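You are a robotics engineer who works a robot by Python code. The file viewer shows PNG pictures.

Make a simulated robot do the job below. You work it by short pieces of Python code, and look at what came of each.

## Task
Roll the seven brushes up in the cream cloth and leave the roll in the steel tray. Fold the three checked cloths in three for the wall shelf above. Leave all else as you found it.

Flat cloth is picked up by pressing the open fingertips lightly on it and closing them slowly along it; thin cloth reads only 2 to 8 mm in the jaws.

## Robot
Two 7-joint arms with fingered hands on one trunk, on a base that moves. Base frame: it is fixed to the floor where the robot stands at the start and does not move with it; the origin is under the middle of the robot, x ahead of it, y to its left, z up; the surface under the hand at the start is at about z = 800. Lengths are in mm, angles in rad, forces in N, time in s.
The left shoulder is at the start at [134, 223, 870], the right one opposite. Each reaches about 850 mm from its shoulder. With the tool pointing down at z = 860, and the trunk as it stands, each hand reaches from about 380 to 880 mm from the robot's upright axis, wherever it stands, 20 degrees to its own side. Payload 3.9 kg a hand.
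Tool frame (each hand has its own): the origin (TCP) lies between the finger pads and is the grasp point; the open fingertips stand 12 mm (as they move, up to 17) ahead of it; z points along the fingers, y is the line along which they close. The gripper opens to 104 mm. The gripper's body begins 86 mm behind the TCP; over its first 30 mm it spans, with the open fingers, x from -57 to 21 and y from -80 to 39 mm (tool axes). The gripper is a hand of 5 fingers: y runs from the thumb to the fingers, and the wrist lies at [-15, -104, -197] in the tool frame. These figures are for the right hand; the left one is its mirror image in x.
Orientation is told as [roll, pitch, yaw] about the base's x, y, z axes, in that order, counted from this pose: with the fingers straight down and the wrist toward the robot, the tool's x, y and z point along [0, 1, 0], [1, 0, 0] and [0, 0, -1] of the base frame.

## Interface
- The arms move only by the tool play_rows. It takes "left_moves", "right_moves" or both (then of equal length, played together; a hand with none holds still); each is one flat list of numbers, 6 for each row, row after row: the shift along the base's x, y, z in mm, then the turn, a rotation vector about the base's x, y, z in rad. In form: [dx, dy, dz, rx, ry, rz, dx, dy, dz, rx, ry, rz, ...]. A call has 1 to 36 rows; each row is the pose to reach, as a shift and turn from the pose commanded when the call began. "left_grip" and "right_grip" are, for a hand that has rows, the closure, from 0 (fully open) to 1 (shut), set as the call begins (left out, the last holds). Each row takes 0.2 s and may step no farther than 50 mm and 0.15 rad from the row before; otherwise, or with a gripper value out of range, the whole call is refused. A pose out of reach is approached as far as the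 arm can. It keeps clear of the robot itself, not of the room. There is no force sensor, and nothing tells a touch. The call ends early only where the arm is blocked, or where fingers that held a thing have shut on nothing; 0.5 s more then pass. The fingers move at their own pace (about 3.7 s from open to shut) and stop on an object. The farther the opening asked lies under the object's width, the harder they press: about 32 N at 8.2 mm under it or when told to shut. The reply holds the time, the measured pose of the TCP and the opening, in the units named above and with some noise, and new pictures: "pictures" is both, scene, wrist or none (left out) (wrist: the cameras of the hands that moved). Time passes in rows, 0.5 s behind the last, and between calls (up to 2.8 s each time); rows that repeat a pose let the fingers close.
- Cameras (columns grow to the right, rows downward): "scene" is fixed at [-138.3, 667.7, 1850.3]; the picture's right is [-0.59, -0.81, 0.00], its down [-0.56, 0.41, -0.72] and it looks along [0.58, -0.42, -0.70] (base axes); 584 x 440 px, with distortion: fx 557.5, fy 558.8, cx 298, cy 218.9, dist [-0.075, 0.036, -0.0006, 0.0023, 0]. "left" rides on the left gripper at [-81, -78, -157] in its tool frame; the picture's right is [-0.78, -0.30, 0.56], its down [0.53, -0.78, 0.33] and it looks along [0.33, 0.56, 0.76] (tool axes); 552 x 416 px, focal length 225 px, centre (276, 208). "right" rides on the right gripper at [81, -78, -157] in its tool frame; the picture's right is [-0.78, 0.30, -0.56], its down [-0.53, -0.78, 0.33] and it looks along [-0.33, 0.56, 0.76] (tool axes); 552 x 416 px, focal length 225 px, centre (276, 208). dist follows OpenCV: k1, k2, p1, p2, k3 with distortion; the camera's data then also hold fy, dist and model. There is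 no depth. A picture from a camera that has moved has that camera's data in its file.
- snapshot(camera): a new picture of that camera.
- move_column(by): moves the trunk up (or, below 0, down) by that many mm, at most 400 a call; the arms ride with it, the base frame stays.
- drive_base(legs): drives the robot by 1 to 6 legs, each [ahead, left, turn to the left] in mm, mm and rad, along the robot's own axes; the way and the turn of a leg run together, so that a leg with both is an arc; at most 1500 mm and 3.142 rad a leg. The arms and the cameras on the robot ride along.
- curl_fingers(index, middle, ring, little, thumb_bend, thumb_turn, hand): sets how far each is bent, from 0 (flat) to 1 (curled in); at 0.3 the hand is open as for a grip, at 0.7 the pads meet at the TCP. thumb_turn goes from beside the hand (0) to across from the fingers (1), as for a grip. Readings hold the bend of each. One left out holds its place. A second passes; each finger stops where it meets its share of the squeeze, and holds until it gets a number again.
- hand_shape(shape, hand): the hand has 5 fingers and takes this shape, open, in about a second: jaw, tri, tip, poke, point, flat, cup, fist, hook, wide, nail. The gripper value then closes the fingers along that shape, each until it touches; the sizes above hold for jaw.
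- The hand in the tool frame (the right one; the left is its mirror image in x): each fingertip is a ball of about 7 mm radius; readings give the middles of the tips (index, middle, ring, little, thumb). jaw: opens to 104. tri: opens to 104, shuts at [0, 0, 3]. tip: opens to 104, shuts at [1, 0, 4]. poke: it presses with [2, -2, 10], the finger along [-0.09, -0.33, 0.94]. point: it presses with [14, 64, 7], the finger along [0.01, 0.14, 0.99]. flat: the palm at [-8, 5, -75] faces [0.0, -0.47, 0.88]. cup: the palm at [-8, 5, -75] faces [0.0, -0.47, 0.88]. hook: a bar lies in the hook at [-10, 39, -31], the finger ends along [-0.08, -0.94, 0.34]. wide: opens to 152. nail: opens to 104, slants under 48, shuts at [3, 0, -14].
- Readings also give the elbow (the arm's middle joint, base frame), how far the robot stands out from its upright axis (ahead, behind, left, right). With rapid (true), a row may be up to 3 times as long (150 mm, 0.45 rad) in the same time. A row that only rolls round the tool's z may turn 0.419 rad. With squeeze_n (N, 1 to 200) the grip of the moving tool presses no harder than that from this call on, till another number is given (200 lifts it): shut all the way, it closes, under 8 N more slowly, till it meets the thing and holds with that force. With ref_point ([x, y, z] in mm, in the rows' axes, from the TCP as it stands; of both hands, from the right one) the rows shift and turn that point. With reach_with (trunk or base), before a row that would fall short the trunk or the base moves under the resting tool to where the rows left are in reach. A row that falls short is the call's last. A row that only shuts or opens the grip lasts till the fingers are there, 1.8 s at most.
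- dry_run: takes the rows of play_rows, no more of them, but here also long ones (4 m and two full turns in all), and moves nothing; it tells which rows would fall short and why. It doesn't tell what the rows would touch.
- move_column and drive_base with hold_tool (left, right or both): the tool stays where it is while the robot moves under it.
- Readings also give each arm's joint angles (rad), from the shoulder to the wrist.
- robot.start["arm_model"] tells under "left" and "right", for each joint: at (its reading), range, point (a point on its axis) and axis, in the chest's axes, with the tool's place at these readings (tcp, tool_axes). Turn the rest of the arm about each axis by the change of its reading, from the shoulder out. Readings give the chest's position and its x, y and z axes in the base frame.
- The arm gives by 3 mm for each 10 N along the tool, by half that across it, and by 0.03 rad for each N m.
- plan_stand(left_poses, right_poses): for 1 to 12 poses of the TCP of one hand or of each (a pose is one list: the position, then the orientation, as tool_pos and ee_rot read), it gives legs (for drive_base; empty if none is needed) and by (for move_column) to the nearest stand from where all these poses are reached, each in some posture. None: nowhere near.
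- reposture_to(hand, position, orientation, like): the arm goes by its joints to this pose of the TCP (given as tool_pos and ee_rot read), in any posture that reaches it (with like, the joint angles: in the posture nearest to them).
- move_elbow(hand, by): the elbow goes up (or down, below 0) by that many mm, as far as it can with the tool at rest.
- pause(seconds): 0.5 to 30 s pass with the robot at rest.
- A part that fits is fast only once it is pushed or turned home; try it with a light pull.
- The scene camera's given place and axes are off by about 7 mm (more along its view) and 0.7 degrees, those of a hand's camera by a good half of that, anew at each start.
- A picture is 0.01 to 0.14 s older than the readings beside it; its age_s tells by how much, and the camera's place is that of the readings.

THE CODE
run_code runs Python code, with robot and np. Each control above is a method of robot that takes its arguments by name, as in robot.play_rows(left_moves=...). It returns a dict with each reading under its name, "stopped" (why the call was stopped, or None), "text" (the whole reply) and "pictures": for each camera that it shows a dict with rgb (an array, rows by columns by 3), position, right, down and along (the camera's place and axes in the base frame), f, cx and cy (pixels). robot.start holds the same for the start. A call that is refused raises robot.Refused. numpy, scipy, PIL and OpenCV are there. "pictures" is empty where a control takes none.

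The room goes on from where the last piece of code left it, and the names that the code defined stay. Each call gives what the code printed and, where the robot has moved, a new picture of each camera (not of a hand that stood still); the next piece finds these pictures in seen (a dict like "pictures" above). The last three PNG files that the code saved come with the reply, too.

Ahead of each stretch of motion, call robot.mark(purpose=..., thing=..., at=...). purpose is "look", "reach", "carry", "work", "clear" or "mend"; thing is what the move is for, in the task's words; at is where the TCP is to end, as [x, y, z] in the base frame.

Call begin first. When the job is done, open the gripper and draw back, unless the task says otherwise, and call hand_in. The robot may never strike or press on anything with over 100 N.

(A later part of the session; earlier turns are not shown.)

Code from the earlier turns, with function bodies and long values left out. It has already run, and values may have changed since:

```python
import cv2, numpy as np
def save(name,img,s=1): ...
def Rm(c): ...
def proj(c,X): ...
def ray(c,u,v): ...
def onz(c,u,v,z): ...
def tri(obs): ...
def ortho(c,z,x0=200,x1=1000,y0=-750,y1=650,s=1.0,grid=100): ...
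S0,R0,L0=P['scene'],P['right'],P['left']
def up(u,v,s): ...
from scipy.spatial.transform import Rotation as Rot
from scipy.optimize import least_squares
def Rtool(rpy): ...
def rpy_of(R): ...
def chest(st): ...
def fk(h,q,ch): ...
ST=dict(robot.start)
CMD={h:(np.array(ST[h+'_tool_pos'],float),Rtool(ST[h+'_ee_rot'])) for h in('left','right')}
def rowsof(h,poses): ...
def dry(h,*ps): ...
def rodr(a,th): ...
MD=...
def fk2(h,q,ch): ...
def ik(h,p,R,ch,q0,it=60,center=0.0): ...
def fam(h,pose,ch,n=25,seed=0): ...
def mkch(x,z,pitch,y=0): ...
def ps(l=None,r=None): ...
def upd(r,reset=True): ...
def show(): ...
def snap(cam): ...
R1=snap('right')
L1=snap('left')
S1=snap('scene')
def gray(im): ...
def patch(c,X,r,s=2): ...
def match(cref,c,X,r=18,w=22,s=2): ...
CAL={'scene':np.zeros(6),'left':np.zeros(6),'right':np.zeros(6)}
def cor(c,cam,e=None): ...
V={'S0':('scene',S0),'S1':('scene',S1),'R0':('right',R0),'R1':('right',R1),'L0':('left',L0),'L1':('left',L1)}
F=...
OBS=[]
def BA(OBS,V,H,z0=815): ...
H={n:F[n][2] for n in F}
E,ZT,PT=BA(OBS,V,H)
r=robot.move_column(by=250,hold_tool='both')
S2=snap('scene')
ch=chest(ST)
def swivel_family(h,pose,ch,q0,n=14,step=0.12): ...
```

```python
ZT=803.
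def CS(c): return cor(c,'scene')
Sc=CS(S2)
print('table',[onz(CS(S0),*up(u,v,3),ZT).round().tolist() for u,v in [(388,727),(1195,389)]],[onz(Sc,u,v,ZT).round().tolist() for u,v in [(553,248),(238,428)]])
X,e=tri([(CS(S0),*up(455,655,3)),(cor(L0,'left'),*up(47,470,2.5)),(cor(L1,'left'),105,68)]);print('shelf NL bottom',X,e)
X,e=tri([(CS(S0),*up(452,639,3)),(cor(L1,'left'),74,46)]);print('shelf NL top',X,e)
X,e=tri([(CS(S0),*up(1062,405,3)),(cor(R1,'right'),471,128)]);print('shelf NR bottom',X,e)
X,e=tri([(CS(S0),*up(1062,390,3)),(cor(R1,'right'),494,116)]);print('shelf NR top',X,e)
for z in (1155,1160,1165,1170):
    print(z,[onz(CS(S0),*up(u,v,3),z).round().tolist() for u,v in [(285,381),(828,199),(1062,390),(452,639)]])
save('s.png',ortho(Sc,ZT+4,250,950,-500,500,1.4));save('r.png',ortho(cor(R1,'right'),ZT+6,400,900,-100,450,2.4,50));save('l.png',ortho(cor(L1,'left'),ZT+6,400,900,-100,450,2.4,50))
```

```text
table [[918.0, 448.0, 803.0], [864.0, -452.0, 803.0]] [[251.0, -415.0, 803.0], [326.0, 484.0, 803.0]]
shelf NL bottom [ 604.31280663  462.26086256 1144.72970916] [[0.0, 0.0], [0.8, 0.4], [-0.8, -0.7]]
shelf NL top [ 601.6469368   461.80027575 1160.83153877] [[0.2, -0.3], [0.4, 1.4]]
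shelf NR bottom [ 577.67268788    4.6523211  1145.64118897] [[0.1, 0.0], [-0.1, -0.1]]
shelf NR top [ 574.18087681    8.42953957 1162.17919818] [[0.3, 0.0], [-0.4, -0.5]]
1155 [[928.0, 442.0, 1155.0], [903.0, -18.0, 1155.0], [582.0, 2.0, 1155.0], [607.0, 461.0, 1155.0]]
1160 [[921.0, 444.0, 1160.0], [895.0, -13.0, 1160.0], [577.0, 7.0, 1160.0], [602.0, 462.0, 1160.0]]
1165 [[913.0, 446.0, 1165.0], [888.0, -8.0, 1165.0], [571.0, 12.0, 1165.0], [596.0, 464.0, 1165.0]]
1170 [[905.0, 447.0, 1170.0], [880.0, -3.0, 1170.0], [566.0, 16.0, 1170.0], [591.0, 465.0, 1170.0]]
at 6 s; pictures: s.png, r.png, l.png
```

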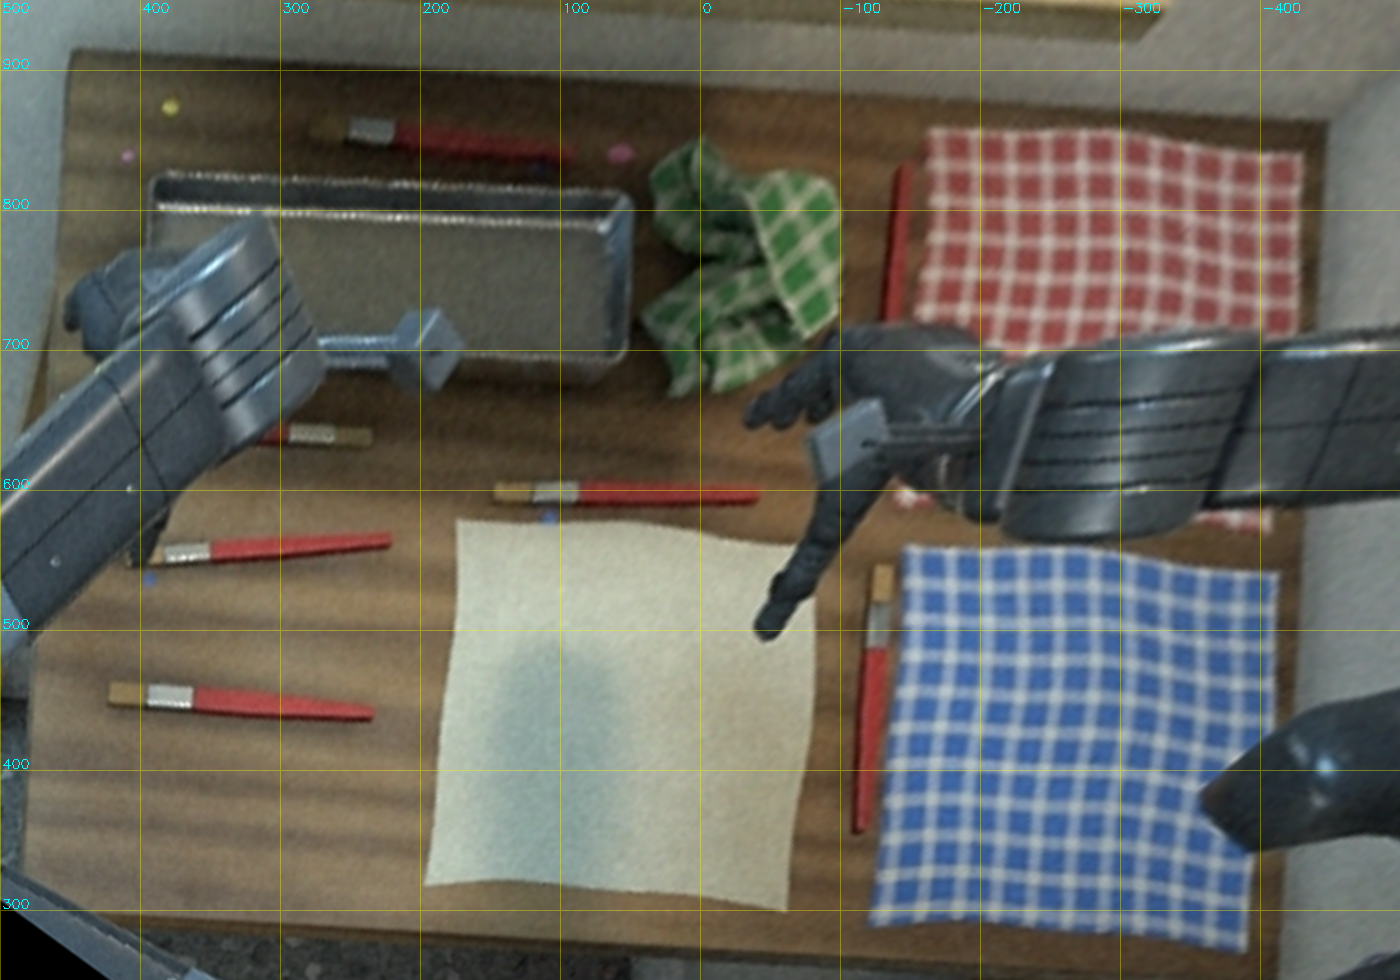

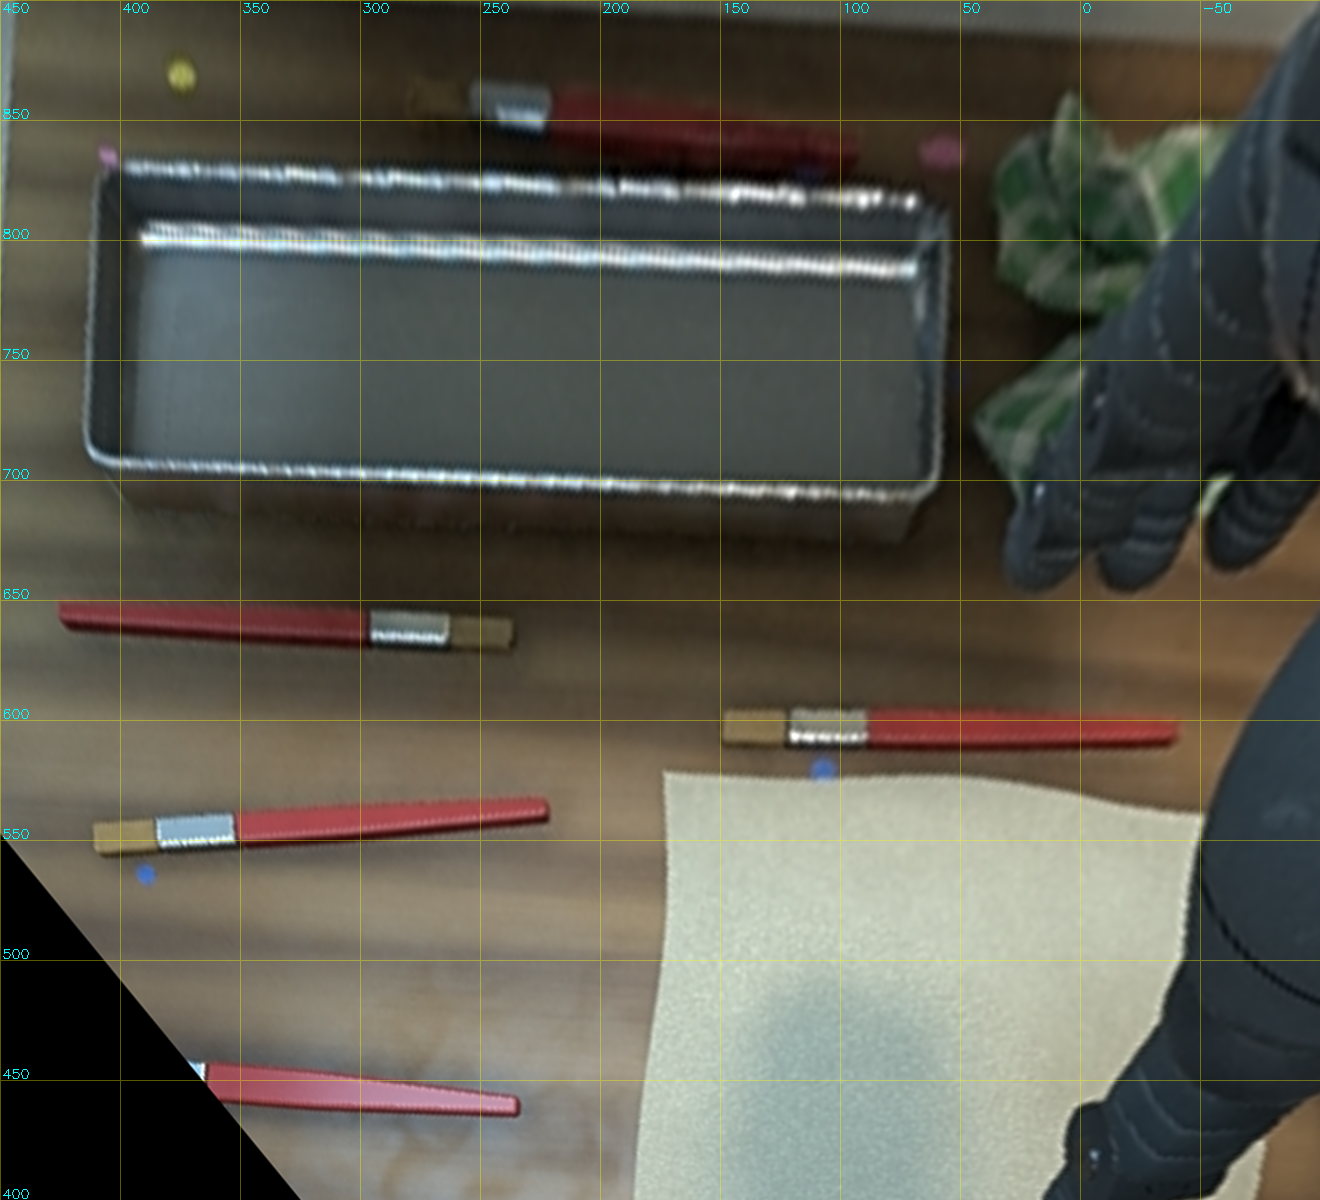

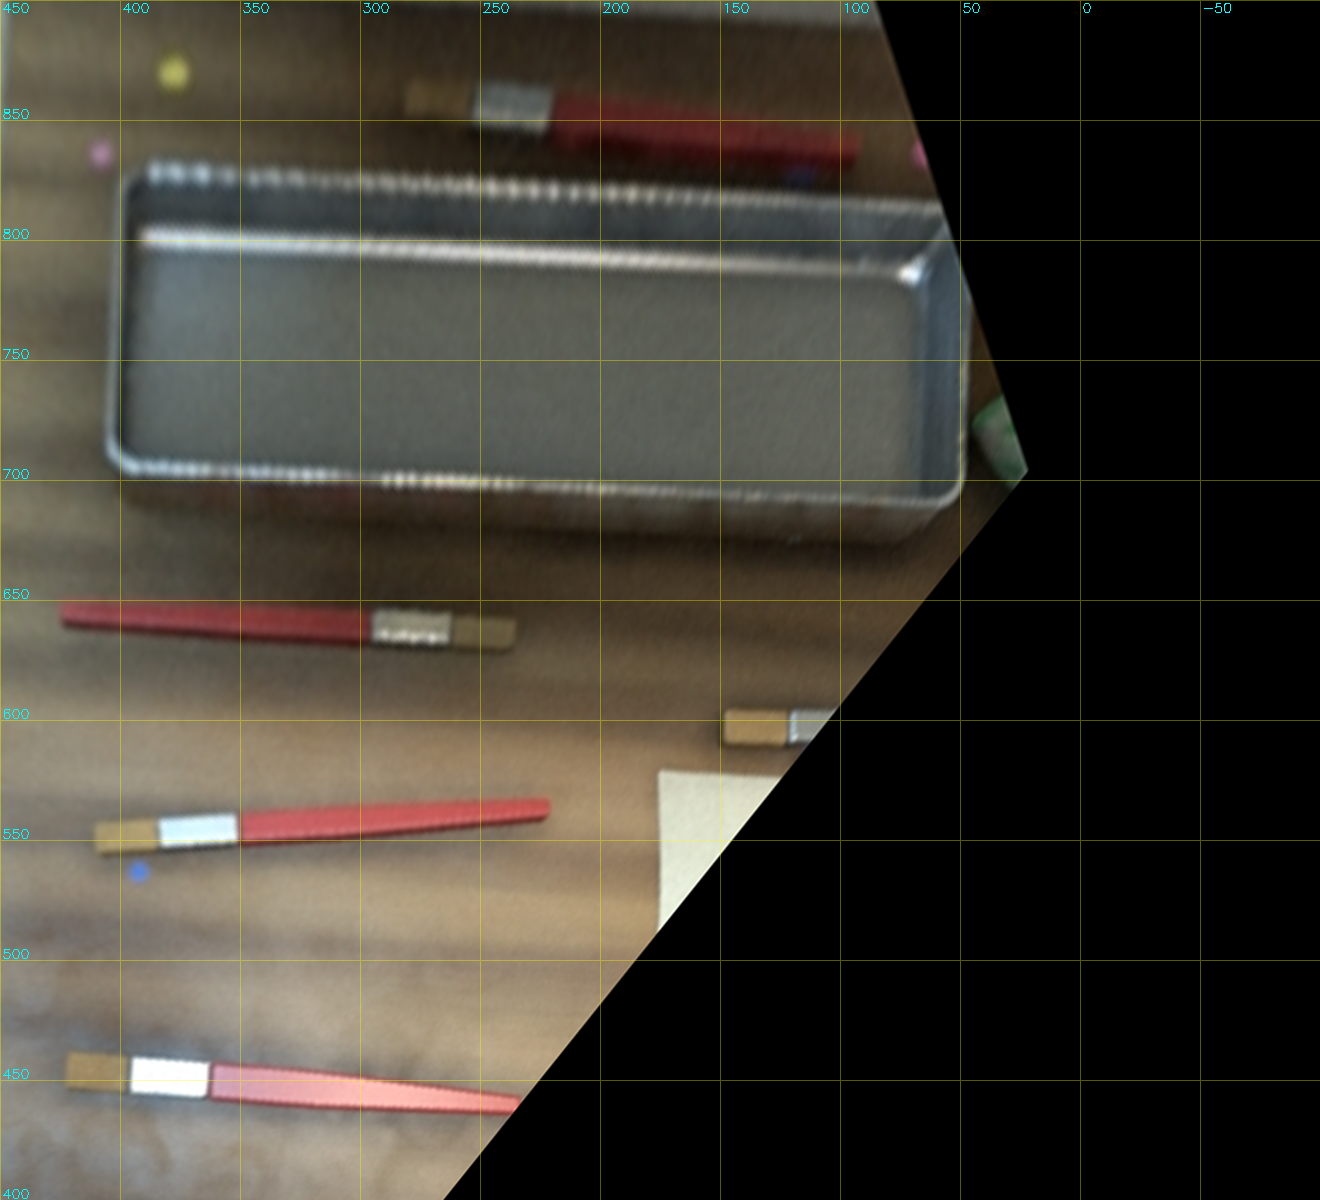

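```python
YAW=-0.056
def room(X):
    X=np.atleast_2d(np.asarray(X,float))-[919,448,0];c,s=np.cos(YAW),np.sin(YAW)
    return np.stack([c*X[:,0]+s*X[:,1],-s*X[:,0]+c*X[:,1],X[:,2]],1)
print(room([[864,-452,803],[251,-415,803],[326,484,803],[602,462,1161],[576,7,1161]]).round())
def boxd(X,lo,hi):
    d=np.maximum(np.array(lo)-X,X-np.array(hi));return np.linalg.norm(np.maximum(d,0),axis=1)+np.minimum(d.max(1),0)
OBST={'shelf':([-319,-462,1144],[10,0,1162]),'back':([2,-2000,0],[200,2000,3000]),'side':([-3000,-1200,0],[200,-903,3000]),'table':([-620,-903,765],[0,0,803]),
'brk1':([-15,-440,1020],[5,-370,1145]),'brk2':([-15,-90,1020],[5,-20,1145]),'brk1h':([-250,-440,1128],[5,-370,1145]),'brk2h':([-250,-90,1128],[5,-20,1145])}
def spheres(h,q,ch):
    p,R,J,A=fk2(h,q,ch);m=1 if h=='right' else -1;out=[]
    for a in np.linspace(0,1,5): out.append((J[1]*(1-a)+J[3]*a,62,'upper'))
    out.append((J[3],72,'elbow'))
    for a in np.linspace(0.2,1,5): out.append((J[3]*(1-a)+J[5]*a,50,'fore'))
    out.append((J[5],62,'wrist'));out.append((J[6],45,'wrist2'))
    out.append((p+R@[81*m,-78,-157],28,'cam'));out.append((p+R@[-17*m,-30,-110],48,'palm'));out.append((p+R@[-17*m,10,-80],42,'knuck'))
    return out
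def clear(h,q,ch):
    sp=spheres(h,q,ch);X=room([s[0] for s in sp]);r=np.array([s[1] for s in sp]);o={}
    for k,(lo,hi) in OBST.items():
        d=boxd(X,lo,hi)-r;i=d.argmin();o[k]=(round(d[i]),sp[i][2])
    k=min(o,key=lambda k:o[k][0]);return o[k][0],k,o[k][1]
ch=chest(ST);q0=np.array(ST['right_joint angles'])
for pose,qg in (([560,55,900,0,0,0],[1.32,0.48,-1.39,1.51,0.74,-1.26,1.1]),([560,55,900,0,0,0],[1.6,0.48,-1.8,1.51,0.93,-1.06,1.29]),([460,-120,900,0,0,1.5],[0.86,0.92,-0.91,1.49,1.74,-1.3,-1.23])):
    q1,e,J=ik('right',np.array(pose[:3],float),Rtool(pose[3:]),ch,qg);print(pose,q1.round(2),e)
    for a in np.linspace(0,1,9):
        q=q0*(1-a)+q1*a;p,R,J,A=fk2('right',q,ch);print('   ',p.round(),'wr',J[5].round(),'el',J[3].round(),clear('right',q,ch))
```

```text
[[  -5. -902.  803.]
 [-619. -899.  803.]
 [-594.    3.  803.]
 [-317.   -4. 1161.]
 [-318. -460. 1161.]]
[560, 55, 900, 0, 0, 0] [ 1.33  0.52 -1.39  1.68  0.74 -1.36  1.17] 0.023939066038406173
    [ 434.   94. 1019.] wr [ 330.   79. 1216.] el [ 301. -217. 1273.] (100, 'shelf', 'knuck')
    [ 374.  186. 1013.] wr [ 346.   80. 1209.] el [ 309. -218. 1250.] (132, 'side', 'elbow')
    [ 350.  260. 1068.] wr [ 363.   79. 1199.] el [ 315. -219. 1226.] (125, 'shelf', 'cam')
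    [ 387.  296. 1142.] wr [ 380.   77. 1188.] el [ 319. -219. 1202.] (80, 'shelf', 'cam')
    [ 470.  284. 1185.] wr [ 397.   73. 1175.] el [ 321. -220. 1178.] (83, 'shelf', 'cam')
    [ 561.  234. 1167.] wr [ 413.   67. 1159.] el [ 321. -221. 1154.] (63, 'shelf', 'knuck')
    [ 618.  167. 1093.] wr [ 428.   60. 1141.] el [ 319. -222. 1130.] (-13, 'shelf', 'knuck')
    [618. 104. 991.] wr [ 443.   51. 1120.] el [ 314. -223. 1106.] (26, 'shelf', 'palm')
    [560.  55. 900.] wr [ 455.   40. 1097.] el [ 308. -225. 1083.] (68, 'shelf', 'wrist')
[560, 55, 900, 0, 0, 0] [ 1.64  0.52 -1.8   1.68  0.92 -1.15  1.37] 0.03441553123192688
    [ 434.   94. 1019.] wr [ 330.   79. 1216.] el [ 301. -217. 1273.] (100, 'shelf', 'knuck')
    [ 377.  170. 1004.] wr [ 348.   78. 1206.] el [ 306. -218. 1259.] (132, 'side', 'elbow')
    [ 355.  237. 1041.] wr [ 366.   75. 1195.] el [ 310. -219. 1246.] (113, 'shelf', 'cam')
    [ 388.  277. 1094.] wr [ 383.   71. 1182.] el [ 313. -219. 1232.] (78, 'shelf', 'cam')
    [ 461.  277. 1123.] wr [ 399.   67. 1167.] el [ 316. -220. 1219.] (101, 'shelf', 'cam')
    [ 542.  240. 1108.] wr [ 415.   61. 1152.] el [ 318. -221. 1205.] (77, 'shelf', 'palm')
    [ 595.  180. 1051.] wr [ 430.   55. 1135.] el [ 319. -222. 1191.] (13, 'shelf', 'knuck')
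    [601. 114. 973.] wr [ 443.   48. 1117.] el [ 320. -222. 1177.] (41, 'shelf', 'palm')
    [560.  55. 900.] wr [ 455.   40. 1097.] el [ 320. -223. 1163.] (68, 'shelf', 'wrist')
[460, -120, 900, 0, 0, 1.5] [ 0.98  0.98 -0.86  1.59  1.79 -1.39 -1.04] 0.25859894597465255
    [ 434.   94. 1019.] wr [ 330.   79. 1216.] el [ 301. -217. 1273.] (100, 'shelf', 'knuck')
    [ 357.  178. 1024.] wr [ 356.   64. 1216.] el [ 304. -234. 1236.] (115, 'side', 'elbow')
    [ 343.  239. 1117.] wr [ 383.   40. 1212.] el [ 302. -251. 1201.] (98, 'side', 'elbow')
    [ 422.  232. 1223.] wr [ 410.   10. 1203.] el [ 293. -268. 1167.] (77, 'shelf', 'cam')
    [ 551.  150. 1255.] wr [ 433.  -28. 1188.] el [ 280. -284. 1136.] (19, 'shelf', 'cam')
    [ 651.   31. 1183.] wr [ 452.  -71. 1168.] el [ 262. -300. 1109.] (-37, 'shelf', 'knuck')
    [ 660.  -68. 1049.] wr [ 465. -120. 1145.] el [ 241. -315. 1086.] (31, 'side', 'elbow')
    [ 580. -113.  935.] wr [ 470. -171. 1121.] el [ 217. -329. 1069.] (16, 'side', 'elbow')
    [ 460. -120.  900.] wr [ 467. -225. 1097.] el [ 191. -342. 1056.] (1, 'side', 'elbow')
at 6 s; pictures: none, as the robot has not moved
```

```python
from scipy.spatial.transform import Slerp
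from scipy.ndimage import gaussian_filter1d
def P6(p): return (np.array(p[:3],float),Rtool(p[3:]) if len(p)==6 else None)
def path(h,wps,v=40,w=0.13,n=None,blend=25,start=None,ease=True):
    """waypoints [x,y,z(,r,p,y)] -> list of poses; corners rounded"""
    p0,R0_=start or CMD[h];Ps=[p0];Rs=[R0_]
    for wp in wps:
        p,R=P6(wp) if not isinstance(wp,tuple) else wp;Ps.append(np.array(p,float));Rs.append(Rs[-1] if R is None else R)
    Ps=np.array(Ps);Rr=Rot.from_matrix(np.array(Rs))
    vv=np.broadcast_to(v,(len(wps),))
    d=np.maximum(np.linalg.norm(np.diff(Ps,axis=0),axis=1)/vv,(Rr[1:]*Rr[:-1].inv()).magnitude()/w)+1e-4
    T=np.r_[0,np.cumsum(d)]
    if n is None: n=int(np.ceil(T[-1]*(1.12 if ease else 1)+(0.6 if ease else -1e-3)));n=max(n,1)
    u=np.arange(1,n+1)/n
    if ease and n>2:
        wt=np.ones(n);wt[0]=0.55;wt[-1]=0.45
        u=np.cumsum(wt)/wt.sum()
    t=np.clip(u*T[-1],0,T[-1])
    pos=np.stack([np.interp(t,T,Ps[:,i]) for i in range(3)],1);Rs=Slerp(T,Rr)(t).as_matrix()
    return [(pos[i],Rs[i]) for i in range(n)]
def pad(ps,n,h,front=False):
    if len(ps)>=n: return ps
    return ([CMD[h]]*(n-len(ps))+ps) if front else ps+[ps[-1] if ps else CMD[h]]*(n-len(ps))
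def sim(h,ps,ch=None):
    ch=ch or chest(ST);q=np.array(ST[h+'_joint angles']);worst=(1e9,);emax=0;mg=9
    for p,R in ps:
        q,e,J=ik(h,p,R,ch,q,it=30);c=clear(h,q,ch);emax=max(emax,e);rg=MD[h]['rg'];mg=min(mg,np.minimum(q-rg[:,0],rg[:,1]-q).min())
        if c[0]<worst[0]:worst=c
    return dict(clear=worst,err=round(emax,1),margin=round(mg,2),q=q.round(2).tolist(),el=J[3].round().tolist())
def check(left=None,right=None):
    a={}
    if left and right:
        n=max(len(left),len(right));left=pad(left,n,'left');right=pad(right,n,'right')
    for h,ps in(('left',left),('right',right)):
        if ps: a[h+'_moves']=rowsof(h,ps[:36]);print(h,len(ps),sim(h,ps))
    t=robot.dry_run(**a)['text'];t=[l for l in t.split('\n') if 'fingertips' not in l];print(t)
    return all('short' not in l for l in t)
def play(left=None,right=None,lg=None,rg=None,quiet=False,**kw):
    if left and right:
        n=max(len(left),len(right));left=pad(left,n,'left');right=pad(right,n,'right')
    n=len(left or right)
    for i in range(0,n,36):
        a=dict(kw)
        for h,ps,g in(('left',left,lg),('right',right,rg)):
            if ps:
                a[h+'_moves']=rowsof(h,ps[i:i+36])
                if g is not None and i==0:a[h+'_grip']=float(g)
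        r=robot.play_rows(**a);upd(r,reset=False)
        for h,ps in(('left',left),('right',right)):
            if ps:
                CMD[h]=ps[min(i+35,n-1)]
        short=[l for l in r['text'].split('\n') if 'short' in l or 'block' in l]
        if r['stopped'] or short:
            print('STOP',r['stopped'],short);print(r['text'][:600]);upd(r,reset=True);show();return False
    if not quiet: show()
    return True
def hold(h,n=1): return [CMD[h]]*n
def G(gap): return float(np.clip(1-gap/104,0,1))
def tips(h):
    return np.array(ST[h+'_tool_pos'])+np.array(ST[h+'_fingertips'])@Rtool(ST[h+'_ee_rot']).T
robot.mark(purpose='reach',thing='brushes',at=[447,328,860])
for h in('left','right'):
    r=robot.hand_shape(shape='nail',hand=h);upd(r);print(h,ST[h+'_fingertips'],ST[h+'_finger_gap'])
l=path('left',[[447,328,865,0,0,-0.06]],n=13);rr=path('right',[[596,55,865,0,0,-0.02]],n=13)
if check(l,rr): play(l,rr,lg=G(27),rg=G(25))
for h in('left','right'): print(h,ST[h+'_fingertips'],ST[h+'_finger_gap'],ST[h+'_bend'])
```

```text
left [[-0.3, 58.7, 2.6], [9.5, -2.7, -45.2], [25.3, -7.2, -52.7], [36.7, -9.4, -57.5], [0.1, -59.3, 1.8]] 103.4
right [[0.2, 57.8, 2.3], [-8.3, -2.1, -45.1], [-25.1, -7.3, -52.3], [-36.2, -8.8, -57.4], [-0.9, -59.1, 2.0]] 103.4
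left 13 {'clear': (81, 'shelf', 'knuck'), 'err': np.float64(0.2), 'margin': np.float64(0.37), 'q': [1.65, 0.91, -1.97, 2.15, 0.7, -1.09, 1.47], 'el': [237.0, 615.0, 1161.0]}
right 13 {'clear': (56, 'shelf', 'wrist'), 'err': np.float64(0.3), 'margin': np.float64(0.44), 'q': [1.67, 0.41, -1.97, 1.48, -2.17, 0.97, -1.74], 'el': [333.0, -192.0, 1171.0]}
['every row is in reach']
t 11.6 stopped None base [1.9, 137.9, 0.002] chest [-14.9, 143.5, 1170.1] pitch 0.047 trav [-281.0, 111.0]
  left [446.8, 327.1, 865.6] [-0.005, 0.0, -0.063] gap 27.2 nail q [1.62, 0.91, -1.96, 2.14, 0.68, -1.09, 1.48] el [236.0, 615.0, 1159.0]
  right [595.0, 54.6, 864.6] [0.002, -0.003, -0.019] gap 25.3 nail q [1.65, 0.42, -1.96, 1.49, -2.2, 0.98, -1.73] el [332.0, -195.0, 1168.0]
left [[-2.9, 20.5, -13.7], [9.2, -3.3, -46.2], [25.3, -7.1, -55.1], [35.9, -7.9, -62.6], [-2.1, -22.7, -14.9]] 27.2 [0.71, 0.93, 0.95, 0.96, 0.5, 1.0]
right [[3.3, 19.6, -13.3], [-8.5, -3.9, -47.1], [-24.2, -6.5, -55.5], [-37.0, -8.1, -61.7], [1.7, -20.2, -14.9]] 25.3 [0.71, 0.93, 0.95, 0.96, 0.5, 1.0]
at 12 s; pictures: scene, right, left
```

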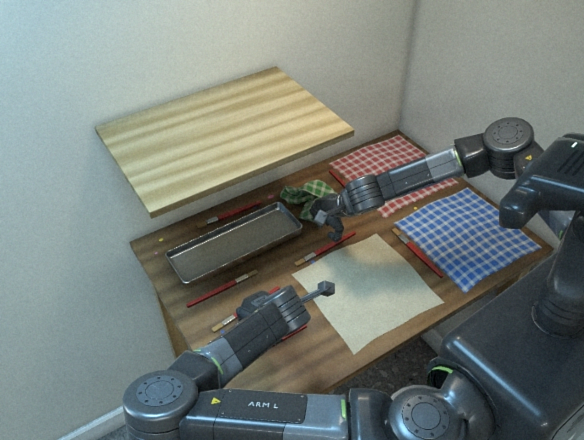

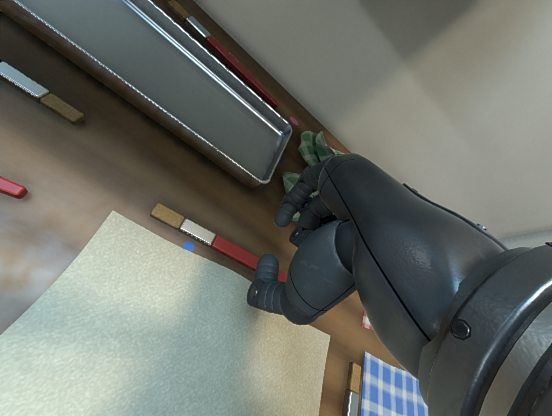

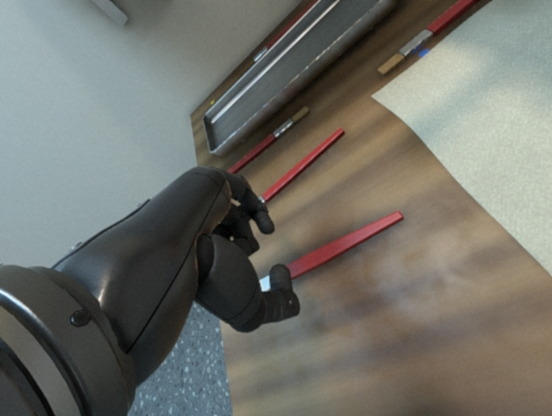

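```python
R2,L2=seen['right'],seen['left']
V['R2']=('right',R2);V['L2']=('left',L2)
def addobs(v,names,refs=('R1','L1','L0','R0','S0'),r=12,w=12,thr=0.8):
    cam,c=V[v];cc=cor(c,cam)
    for n in names:
        X=PT[n];uv=proj(cc,X)
        if not(8<uv[0]<c['rgb'].shape[1]-8 and 8<uv[1]<c['rgb'].shape[0]-8): continue
        best=None
        for rv in refs:
            o=[a for a in OBS if a[0]==n and a[1]==rv]
            if not o: continue
            cr=cor(V[rv][1],V[rv][0]);Xr=onz(cr,*o[0][2],X[2])
            Y,m=match(cr,cc,Xr,r=r,w=w)
            if best is None or m>best[1]: best=(Y,m)
        print(v,n,(best[0]-X)[:2].round(1),round(best[1],2))
        if best[1]>thr: OBS.append((n,v,proj(cc,best[0])))
OBS=[o for o in OBS if not(o[0]=='blue2' and o[1]=='S1')]
addobs('R2',['creamFL','creamFR','blue1','pink','b2end','b3fer','b5fer','blueFL'])
addobs('L2',['creamFL','blue1','yellow','b1end','b2end','b3fer','b5fer','tabFL'])
E,zt,PT=BA(OBS,V,H,803);CAL.update(E)
for n in PT: print(n,PT[n].round(1))
save('r.png',ortho(cor(R2,'right'),zt+6,520,680,-80,200,4,20));save('l.png',ortho(cor(L2,'left'),zt+6,380,680,180,460,4,20))
```

```text
R2 creamFL [-0.4 -0.2] 0.99
R2 creamFR [-0.   0.1] 0.99
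R2 blue1 [-0.9 -0.5] 0.99
R2 pink [-0.   0.2] 0.98
R2 b2end [-0.3 -1.4] 0.72
R2 b5fer [0.2 0.7] 0.94
R2 blueFL [-0.9 -1. ] 0.96
L2 creamFL [-0.  -0.1] 1.0
L2 blue1 [-0.9  0.4] 0.99
L2 yellow [0.7 0.4] 0.89
L2 b1end [ 0.  -0.3] 0.84
L2 b2end [ 0.7 -0.2] 0.92
L2 b3fer [-0.1  0.3] 0.91
L2 b5fer [ 0.1 -0.3] 0.96
L2 tabFL [-1.5 -1.3] 0.99
zt 803.696522016119 +- 3.238783619048524 hb 6.336507049550669 rms 0.1661882674829994
scene [-1.3  0.5  4.   8.1  4.8 -5.4]
left [-5.1  1.2 -0.1  1.1  4.4  8.2]
right [ 2.1  2.6  2.6  0.9 -3.6 -5.9]
{'R0': [-0.1, 0.0, 0.0, 0.3, -0.1, -0.1], 'R1': [0.2, 0.1, 0.0, -0.1, -0.5, -0.1], 'L0': [0.1, 0.0, 0.1, 0.3, 0.3, 0.2], 'L1': [-0.2, -0.1, -0.2, -0.1, 0.0, 0.2], 'R2': [-0.0, -0.1, -0.0, -0.0, 0.1, -0.3], 'L2': [-0.0, 0.1, 0.0, -0.0, 0.1, 0.1]}
creamFL [579.9 173.3 804.6]
creamNL [318.6 195.7 804.6]
creamNR [299.5 -62.  804.7]
creamFR [561.8 -84.9 804.4]
blue1 [580.7 106.4 803.9]
blue2 [537.1 392.4 803.9]
yellow [875.4 378.  803.9]
pink [842.1  56.2 803.8]
b1end [438.6 234.8 810.1]
b2end [563.6 223.3 807.3]
b2fer [552.5 351.1 810.5]
b3end [644.  425.8 809.2]
b3fer [637.2 296.9 810.4]
b5end [592.5 -39.6 809.7]
b5fer [595.1  89.8 811. ]
b1fer [449.8 363.4 810.2]
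tabFL [920.1 448.2 802.9]
blueFL [ 559.6 -145.8  805.2]
blueNL [ 290.6 -122.4  804.6]
redNL [ 589.9 -142.9  804.7]
at 12 s; pictures: r.png, l.png
```

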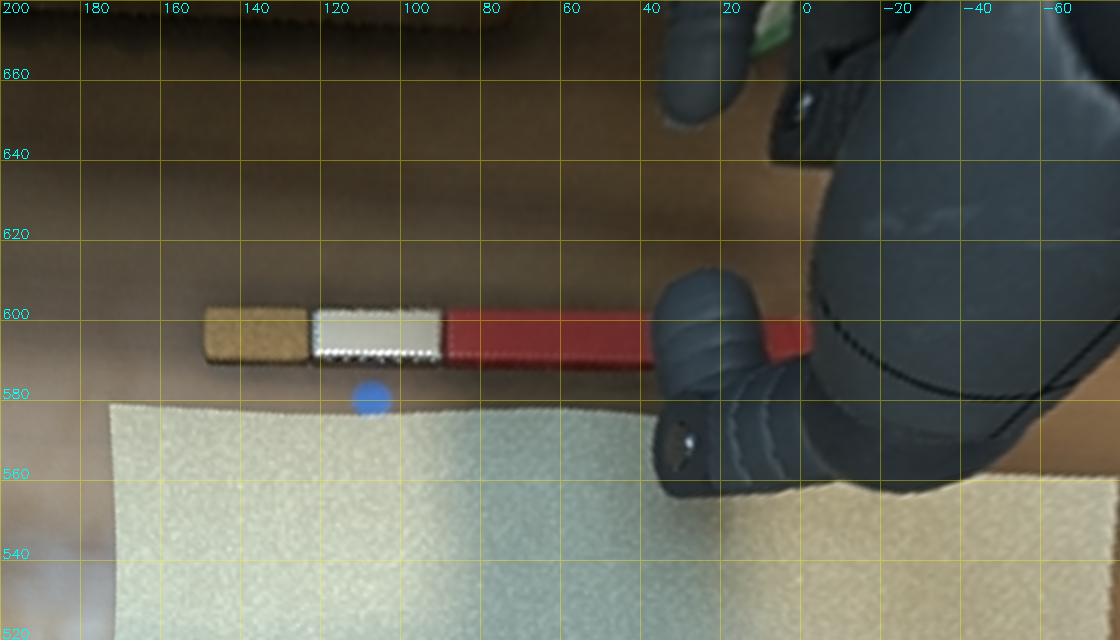

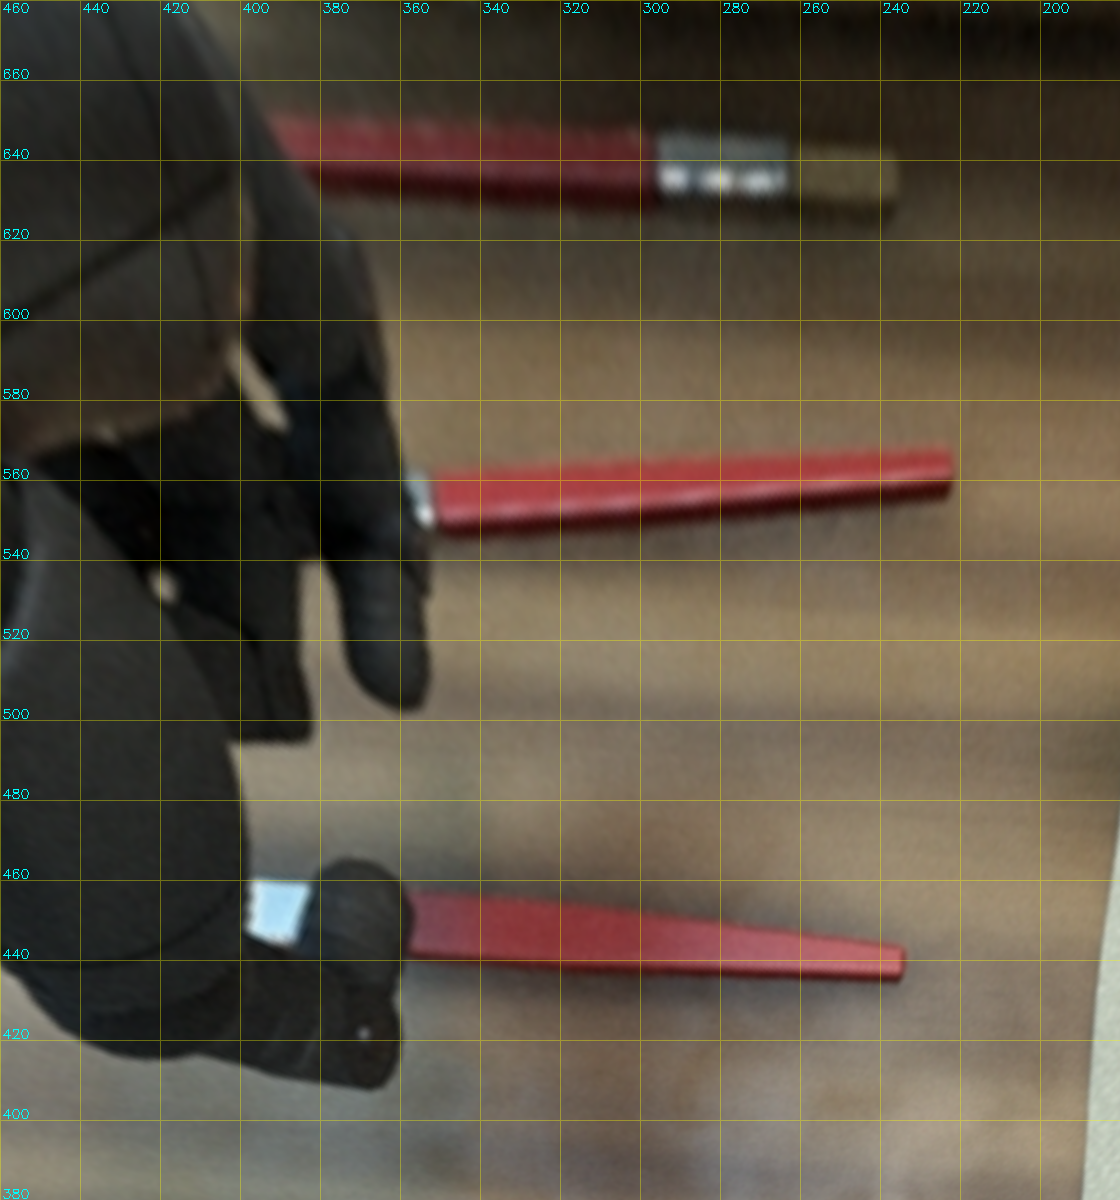

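```python
def tipcrop(c,h,st,idx,s=10,rad=7,hw=22):
    T=np.array(st[h+'_tool_pos'])+np.array(st[h+'_fingertips'])@Rtool(st[h+'_ee_rot']).T
    out=[]
    for i in idx:
        cc=cor(c,h);uv=proj(cc,T[i]);d=np.linalg.norm(T[i]-cc['position'])
        u0,v0=int(uv[0])-hw,int(uv[1])-hw
        im=c['rgb'][v0:v0+2*hw,u0:u0+2*hw].astype(np.float32);im=(255*(im/255)**0.6).astype(np.uint8)
        im=cv2.resize(im,None,fx=s,fy=s,interpolation=cv2.INTER_CUBIC)
        w=T[i]-cc['position'];w/=d;a=np.cross(w,[0,0,1]);a/=np.linalg.norm(a);b=np.cross(w,a)
        th=np.linspace(0,2*np.pi,40);q=(proj(cc,T[i]+rad*(np.cos(th)[:,None]*a+np.sin(th)[:,None]*b))-[u0,v0]+.5)*s
        for x,y in q: cv2.circle(im,(int(x),int(y)),1,(255,255,0),-1)
        out.append(im)
    return np.hstack(out)
st0=robot.start
im=np.vstack([np.hstack([tipcrop(R0,'right',st0,[0,4],8),tipcrop(R2,'right',ST,[0,4],8)]),np.hstack([tipcrop(L0,'left',st0,[0,4],8),tipcrop(L2,'left',ST,[0,4],8)])])
save('t.png',im)
```

```text
at 12 s; pictures: t.png
```

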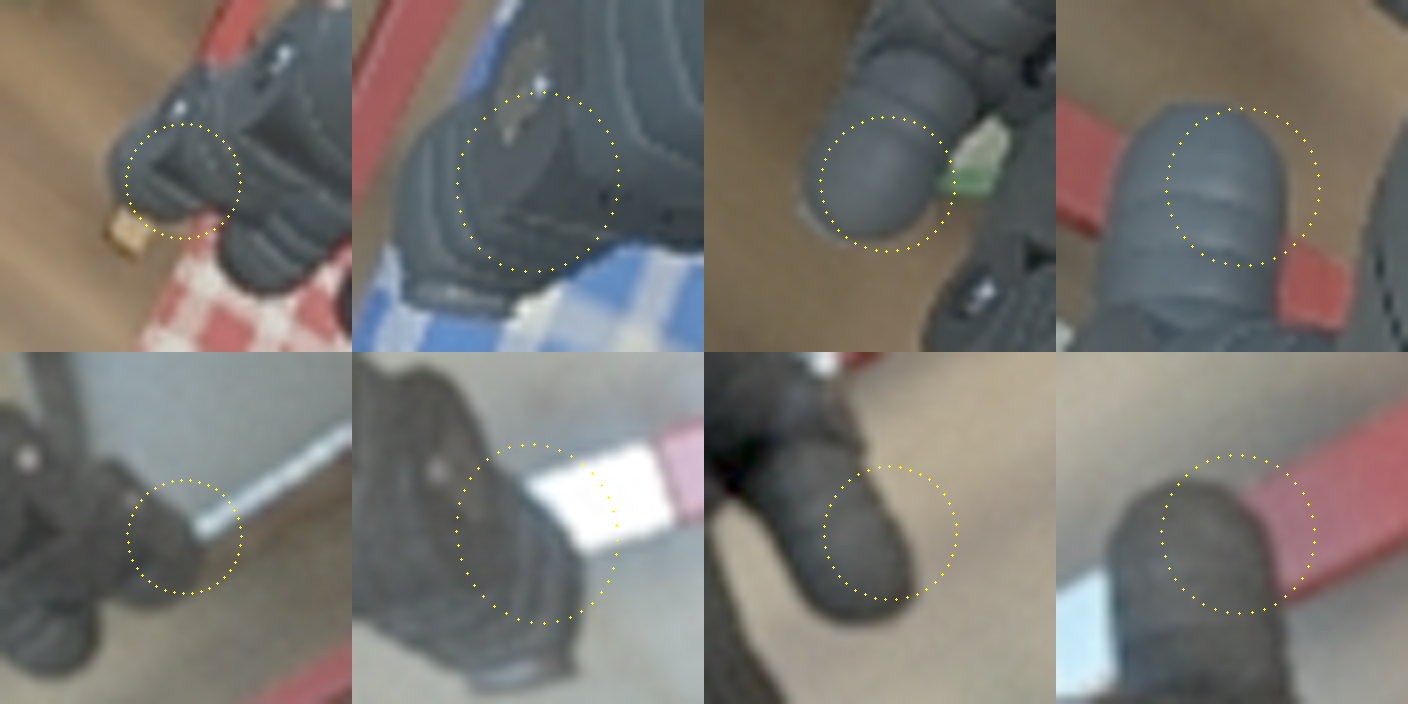

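```python
TIPOBS=[]
for v,h,st,offs in (('R2','right',ST,{0:(-2.3,-1.3),4:(-5.3,-0.8)}),('L2','left',ST,{0:(-4,2.8),4:(-5.3,3.0)}),('R0','right',st0,{0:(-2.2,-1.6)}),('L0','left',st0,{0:(-4.3,1.8)})):
    T=np.array(st[h+'_tool_pos'])+np.array(st[h+'_fingertips'])@Rtool(st[h+'_ee_rot']).T
    for i,o in offs.items(): TIPOBS.append((v,T[i].copy(),proj(cor(V[v][1],h),T[i])+o))
def BA(OBS,V,H,z0=803,zfix=None):
    names=list(dict.fromkeys(o[0] for o in OBS));vs=list(V)
    X0=np.array([PT[n] if n in PT else onz(cor(V[[a for a in OBS if a[0]==n][0][1]][1],V[[a for a in OBS if a[0]==n][0][1]][0]),*[a for a in OBS if a[0]==n][0][2],z0) for n in names]);nv=len(vs)
    def unpack(x):
        e={'scene':x[0:6],'left':x[6:12],'right':x[12:18]};return e,x[18],x[19],x[20:20+6*nv].reshape(-1,6),x[20+6*nv:].reshape(-1,3)
    sc=np.array([1,1,1,1e-3,1e-3,1e-3])
    def res(x):
        e,zt,hb,pv,X=unpack(x);r=[]
        cs={v:cor(V[v][1],V[v][0],(e[V[v][0]]+pv[i])*sc) for i,v in enumerate(vs)}
        for v in vs:
            oo=[o for o in OBS if o[1]==v]
            if oo: r+=list(((proj(cs[v],X[[names.index(o[0]) for o in oo]])-np.array([o[2] for o in oo]))/0.3).ravel())
        for v,T,uv in TIPOBS: r+=list((proj(cs[v],T)-uv)/1.2)
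        for i,n in enumerate(names):
            hh=H.get(n,0)
            r.append((X[i,2]-zt)/100 if hh=='free' else (X[i,2]-zt-(hb if hh is None else hh))/0.7)
        r+=list(e['scene']/[4,4,7,7,7,7]);r+=list(e['left']/[2.5,2.5,3.5,4,4,4]);r+=list(e['right']/[2.5,2.5,3.5,4,4,4]);r.append((hb-6)/2)
        if zfix: r.append((zt-zfix)/0.5)
        for i,v in enumerate(vs): r+=list(pv[i]/([.01]*6 if V[v][0]=='scene' else [.6,.6,.6,1.5,1.5,1.5]))
        return np.array(r)
    s=least_squares(res,np.r_[np.zeros(18),z0,6,np.zeros(6*nv),X0.ravel()],loss='soft_l1');e,zt,hb,pv,X=unpack(s.x)
    cov=np.linalg.inv(s.jac.T@s.jac)
    print('zt',round(zt,1),'+-',round(cov[18,18]**.5,1),'hb',round(hb,1),'rms',round(np.sqrt(np.mean(s.fun[:2*len(OBS)]**2))*0.3,2),{k:e[k].round(1).tolist() for k in e})
    return {k:e[k]*sc for k in e},zt,dict(zip(names,X))
old=PT
E,zt,PT=BA(OBS,V,H);CAL.update(E)
for n in ('b1end','b1fer','b5end','b5fer','b2end','b2fer','b3end','b3fer'): print(n,PT[n].round(1),(PT[n]-old[n]).round(1))
```

```text
zt 802.2 +- 1.6 hb 6.2 rms 0.16 {'scene': [0.4, 0.0, 7.0, 7.6, 4.3, -4.5], 'left': [-1.7, -0.8, 0.5, 0.7, 3.9, 9.4], 'right': [4.5, 4.2, 5.5, 0.9, -4.0, -5.1]}
b1end [439.6 230.9 808.4] [ 1.  -3.9 -1.7]
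b1fer [450.8 359.5 808.5] [ 1.  -3.9 -1.7]
b5end [594.  -43.7 808. ] [ 1.4 -4.1 -1.8]
b5fer [596.1  86.  809.6] [ 1.  -3.8 -1.4]
b2end [564.7 219.5 805.5] [ 1.1 -3.8 -1.8]
b2fer [553.4 347.2 808.9] [ 0.9 -3.8 -1.6]
b3end [645.1 422.1 807.2] [ 1.1 -3.7 -2. ]
b3fer [638.2 293.1 808.8] [ 1.  -3.8 -1.7]
at 12 s; pictures: none, as the robot has not moved
```

```python
ZT=802.
robot.mark(purpose='reach',thing='brushes',at=[449.6,330,795])
l=path('left',[[449.9,331,820,0,0,-0.087],[449.9,331,795,0,0,-0.087]],v=[25,9]);rr=path('right',[[597.8,53,820,0,0,-0.01],[597.8,53,795,0,0,-0.01]],v=[25,9])
play(l,rr)
for h in('left','right'): print(h,ST[h+'_fingertips'][0],ST[h+'_fingertips'][4],tips(h)[[0,4]].round(1).tolist(),ST[h+'_bend'])
```

```text
t 13.6 stopped None base [1.9, 137.9, 0.002] chest [-15.0, 143.6, 1170.8] pitch 0.047 trav [-281.0, 111.0]
  left [449.7, 330.0, 795.7] [0.0, 0.0, -0.086] gap 27.2 nail q [1.46, 0.87, -2.0, 2.03, 0.49, -0.99, 1.53] el [242.0, 605.0, 1123.0]
  right [596.4, 52.0, 794.3] [0.0, -0.004, -0.01] gap 25.3 nail q [1.52, 0.38, -2.0, 1.38, -2.32, 0.88, -1.68] el [333.0, -183.0, 1126.0]
left [-2.9, 20.5, -13.7] [-2.1, -22.7, -14.9] [[469.9, 325.3, 809.4], [426.9, 329.9, 810.6]] [0.71, 0.93, 0.95, 0.96, 0.5, 1.0]
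right [3.3, 19.6, -13.3] [1.7, -20.2, -14.9] [[616.0, 55.1, 807.7], [576.2, 53.9, 809.1]] [0.71, 0.93, 0.95, 0.96, 0.5, 1.0]
at 14 s; pictures: scene, right, left
```

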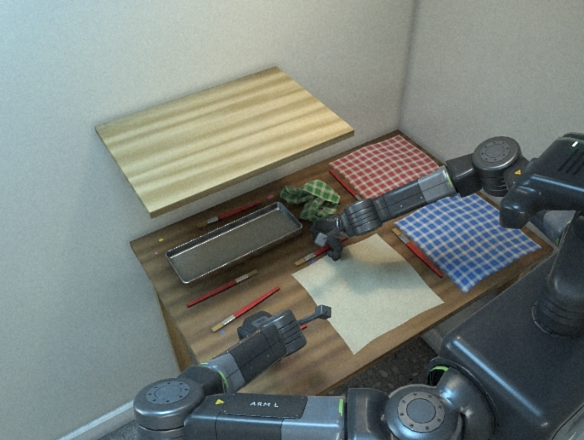

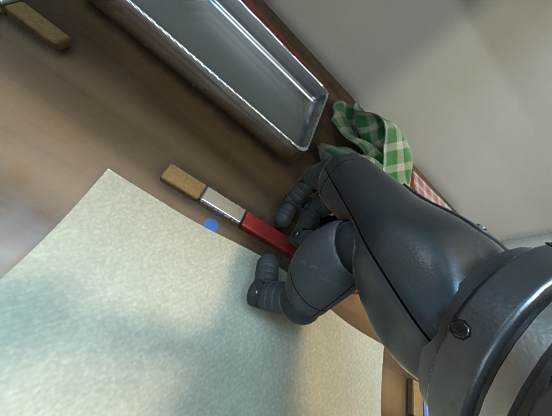

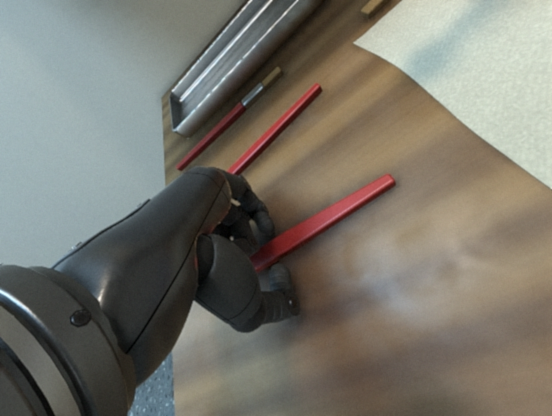

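```python
def crop(c,u0,v0,u1,v1,s=5,g=0.7):
    im=c['rgb'][v0:v1,u0:u1].astype(np.float32);im=(255*(im/255)**g).astype(np.uint8)
    return cv2.resize(im,None,fx=s,fy=s,interpolation=cv2.INTER_CUBIC)
R3,L3=seen['right'],seen['left']
save('t.png',np.hstack([crop(R3,200,180,340,330),crop(L3,210,180,350,330)]))
V['R3']=('right',R3);V['L3']=('left',L3)
addobs('R3',['creamFL','blue1','b5fer'],refs=('R2','R1'))
addobs('L3',['creamFL','b1end','b2end','b3fer','b3end','tabFL'],refs=('L2','L1'))
E,zt,PT=BA(OBS,V,H,zfix=800);CAL.update(E)
for n in PT: print(n,PT[n].round(1))
```

```text
R3 creamFL [-0.1 -0.2] 1.0
R3 blue1 [-0.4 -0.5] 0.99
R3 b5fer [0.3 0.6] 0.97
L3 creamFL [-0.7  0.3] 1.0
L3 b1end [-0.5  0.1] 0.97
L3 b2end [ 0.8 -0.2] 0.92
L3 b3fer [-0.   0.6] 0.97
L3 b3end [0.3 0.3] 0.8
L3 tabFL [ 1.4 -0.3] 0.99
zt 800.2 +- 0.5 hb 6.3 rms 0.18 {'scene': [-0.1, 0.2, 6.0, 7.9, 4.2, -5.0], 'left': [-1.5, -0.9, 1.8, 1.2, 3.3, 8.6], 'right': [4.3, 4.2, 6.7, 1.2, -3.2, -5.7]}
creamFL [581.8 169.5 801.1]
creamNL [319.9 191.8 801.1]
creamNR [300.8 -66.5 801.3]
creamFR [563.7 -89.5 801.1]
blue1 [582.5 102.2 800.3]
blue2 [538.8 389.  800.5]
yellow [877.8 374.6 800.4]
pink [844.5  52.1 800.4]
b1end [440.2 231.1 806.4]
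b2end [565.3 219.6 804.3]
b2fer [554.3 347.6 807.1]
b3end [646.1 422.5 805.6]
b3fer [639.3 293.5 806.9]
b5end [594.6 -44.1 806.2]
b5fer [597.   85.9 807.9]
b1fer [451.4 360.  806.7]
tabFL [923.2 444.8 798.9]
blueFL [ 561.4 -150.4  802. ]
blueNL [ 291.8 -127.1  801.1]
redNL [ 592.  -147.6  801.3]
at 14 s; pictures: t.png
```

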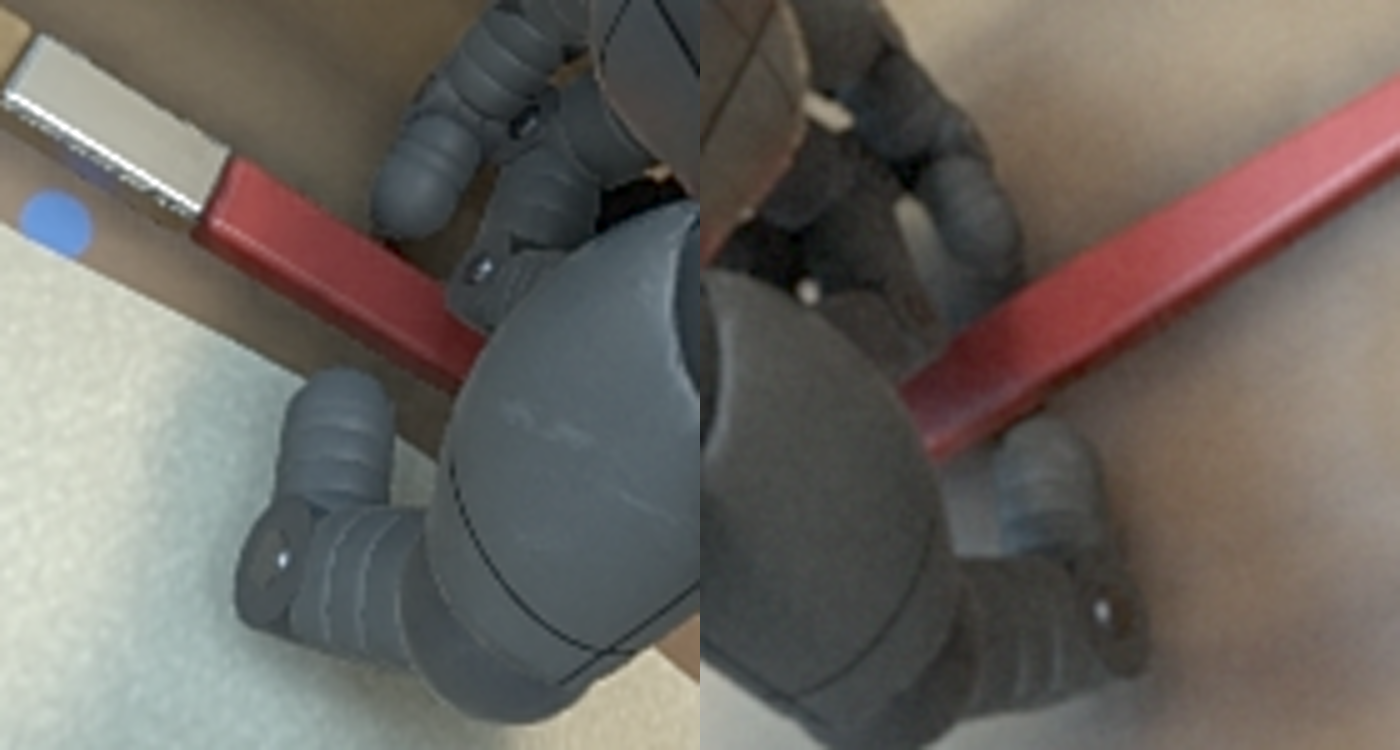

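```python
ZT=800.
l=path('left',[[450.6,331,792.5,0,0,-0.087]],n=2);rr=[(np.array([605.,53,795.]),CMD['right'][1]),(np.array([605.,53,794.]),CMD['right'][1])]
play(l,rr)
for h in('left','right'): print(h,tips(h)[[0,4]].round(1).tolist(),ST[h+'_bend'])
play(hold('left'),hold('right'),lg=1,rg=1,squeeze_n=5)
for h in('left','right'): print(h,tips(h)[[0,4]].round(1).tolist(),ST[h+'_bend'])
```

```text
t 14.7 stopped None base [1.9, 137.9, 0.002] chest [-15.3, 143.5, 1170.8] pitch 0.047 trav [-281.0, 111.0]
  left [449.3, 329.9, 792.9] [0.0, -0.002, -0.086] gap 28.2 nail q [1.46, 0.87, -2.0, 2.02, 0.48, -0.99, 1.54] el [242.0, 605.0, 1121.0]
  right [603.4, 52.6, 793.5] [0.0, -0.002, -0.01] gap 25.3 nail q [1.51, 0.36, -2.0, 1.34, -2.3, 0.87, -1.7] el [335.0, -178.0, 1125.0]
left [[469.3, 326.2, 807.3], [426.5, 329.8, 807.8]] [0.71, 0.93, 0.95, 0.96, 0.5, 1.0]
right [[623.0, 55.7, 806.8], [583.2, 54.5, 808.4]] [0.71, 0.93, 0.95, 0.96, 0.5, 1.0]
t 16.2 stopped None base [1.9, 137.9, 0.002] chest [-15.5, 143.7, 1170.8] pitch 0.046 trav [-281.0, 111.0]
  left [449.0, 330.3, 792.9] [0.0, -0.002, -0.086] gap 12.5 nail q [1.46, 0.87, -2.0, 2.02, 0.48, -0.99, 1.54] el [242.0, 605.0, 1122.0]
  right [603.6, 52.2, 793.7] [0.0, -0.004, -0.01] gap 8.0 nail q [1.51, 0.36, -2.0, 1.34, -2.3, 0.87, -1.7] el [335.0, -178.0, 1125.0]
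left [[461.3, 324.6, 806.6], [433.7, 328.1, 808.1]] [0.74, 0.96, 0.98, 0.99, 0.5, 1.0]
right [[613.9, 56.2, 806.8], [590.1, 55.4, 808.5]] [0.74, 0.97, 0.99, 0.99, 0.5, 1.0]
at 16 s; pictures: scene, right, left
```

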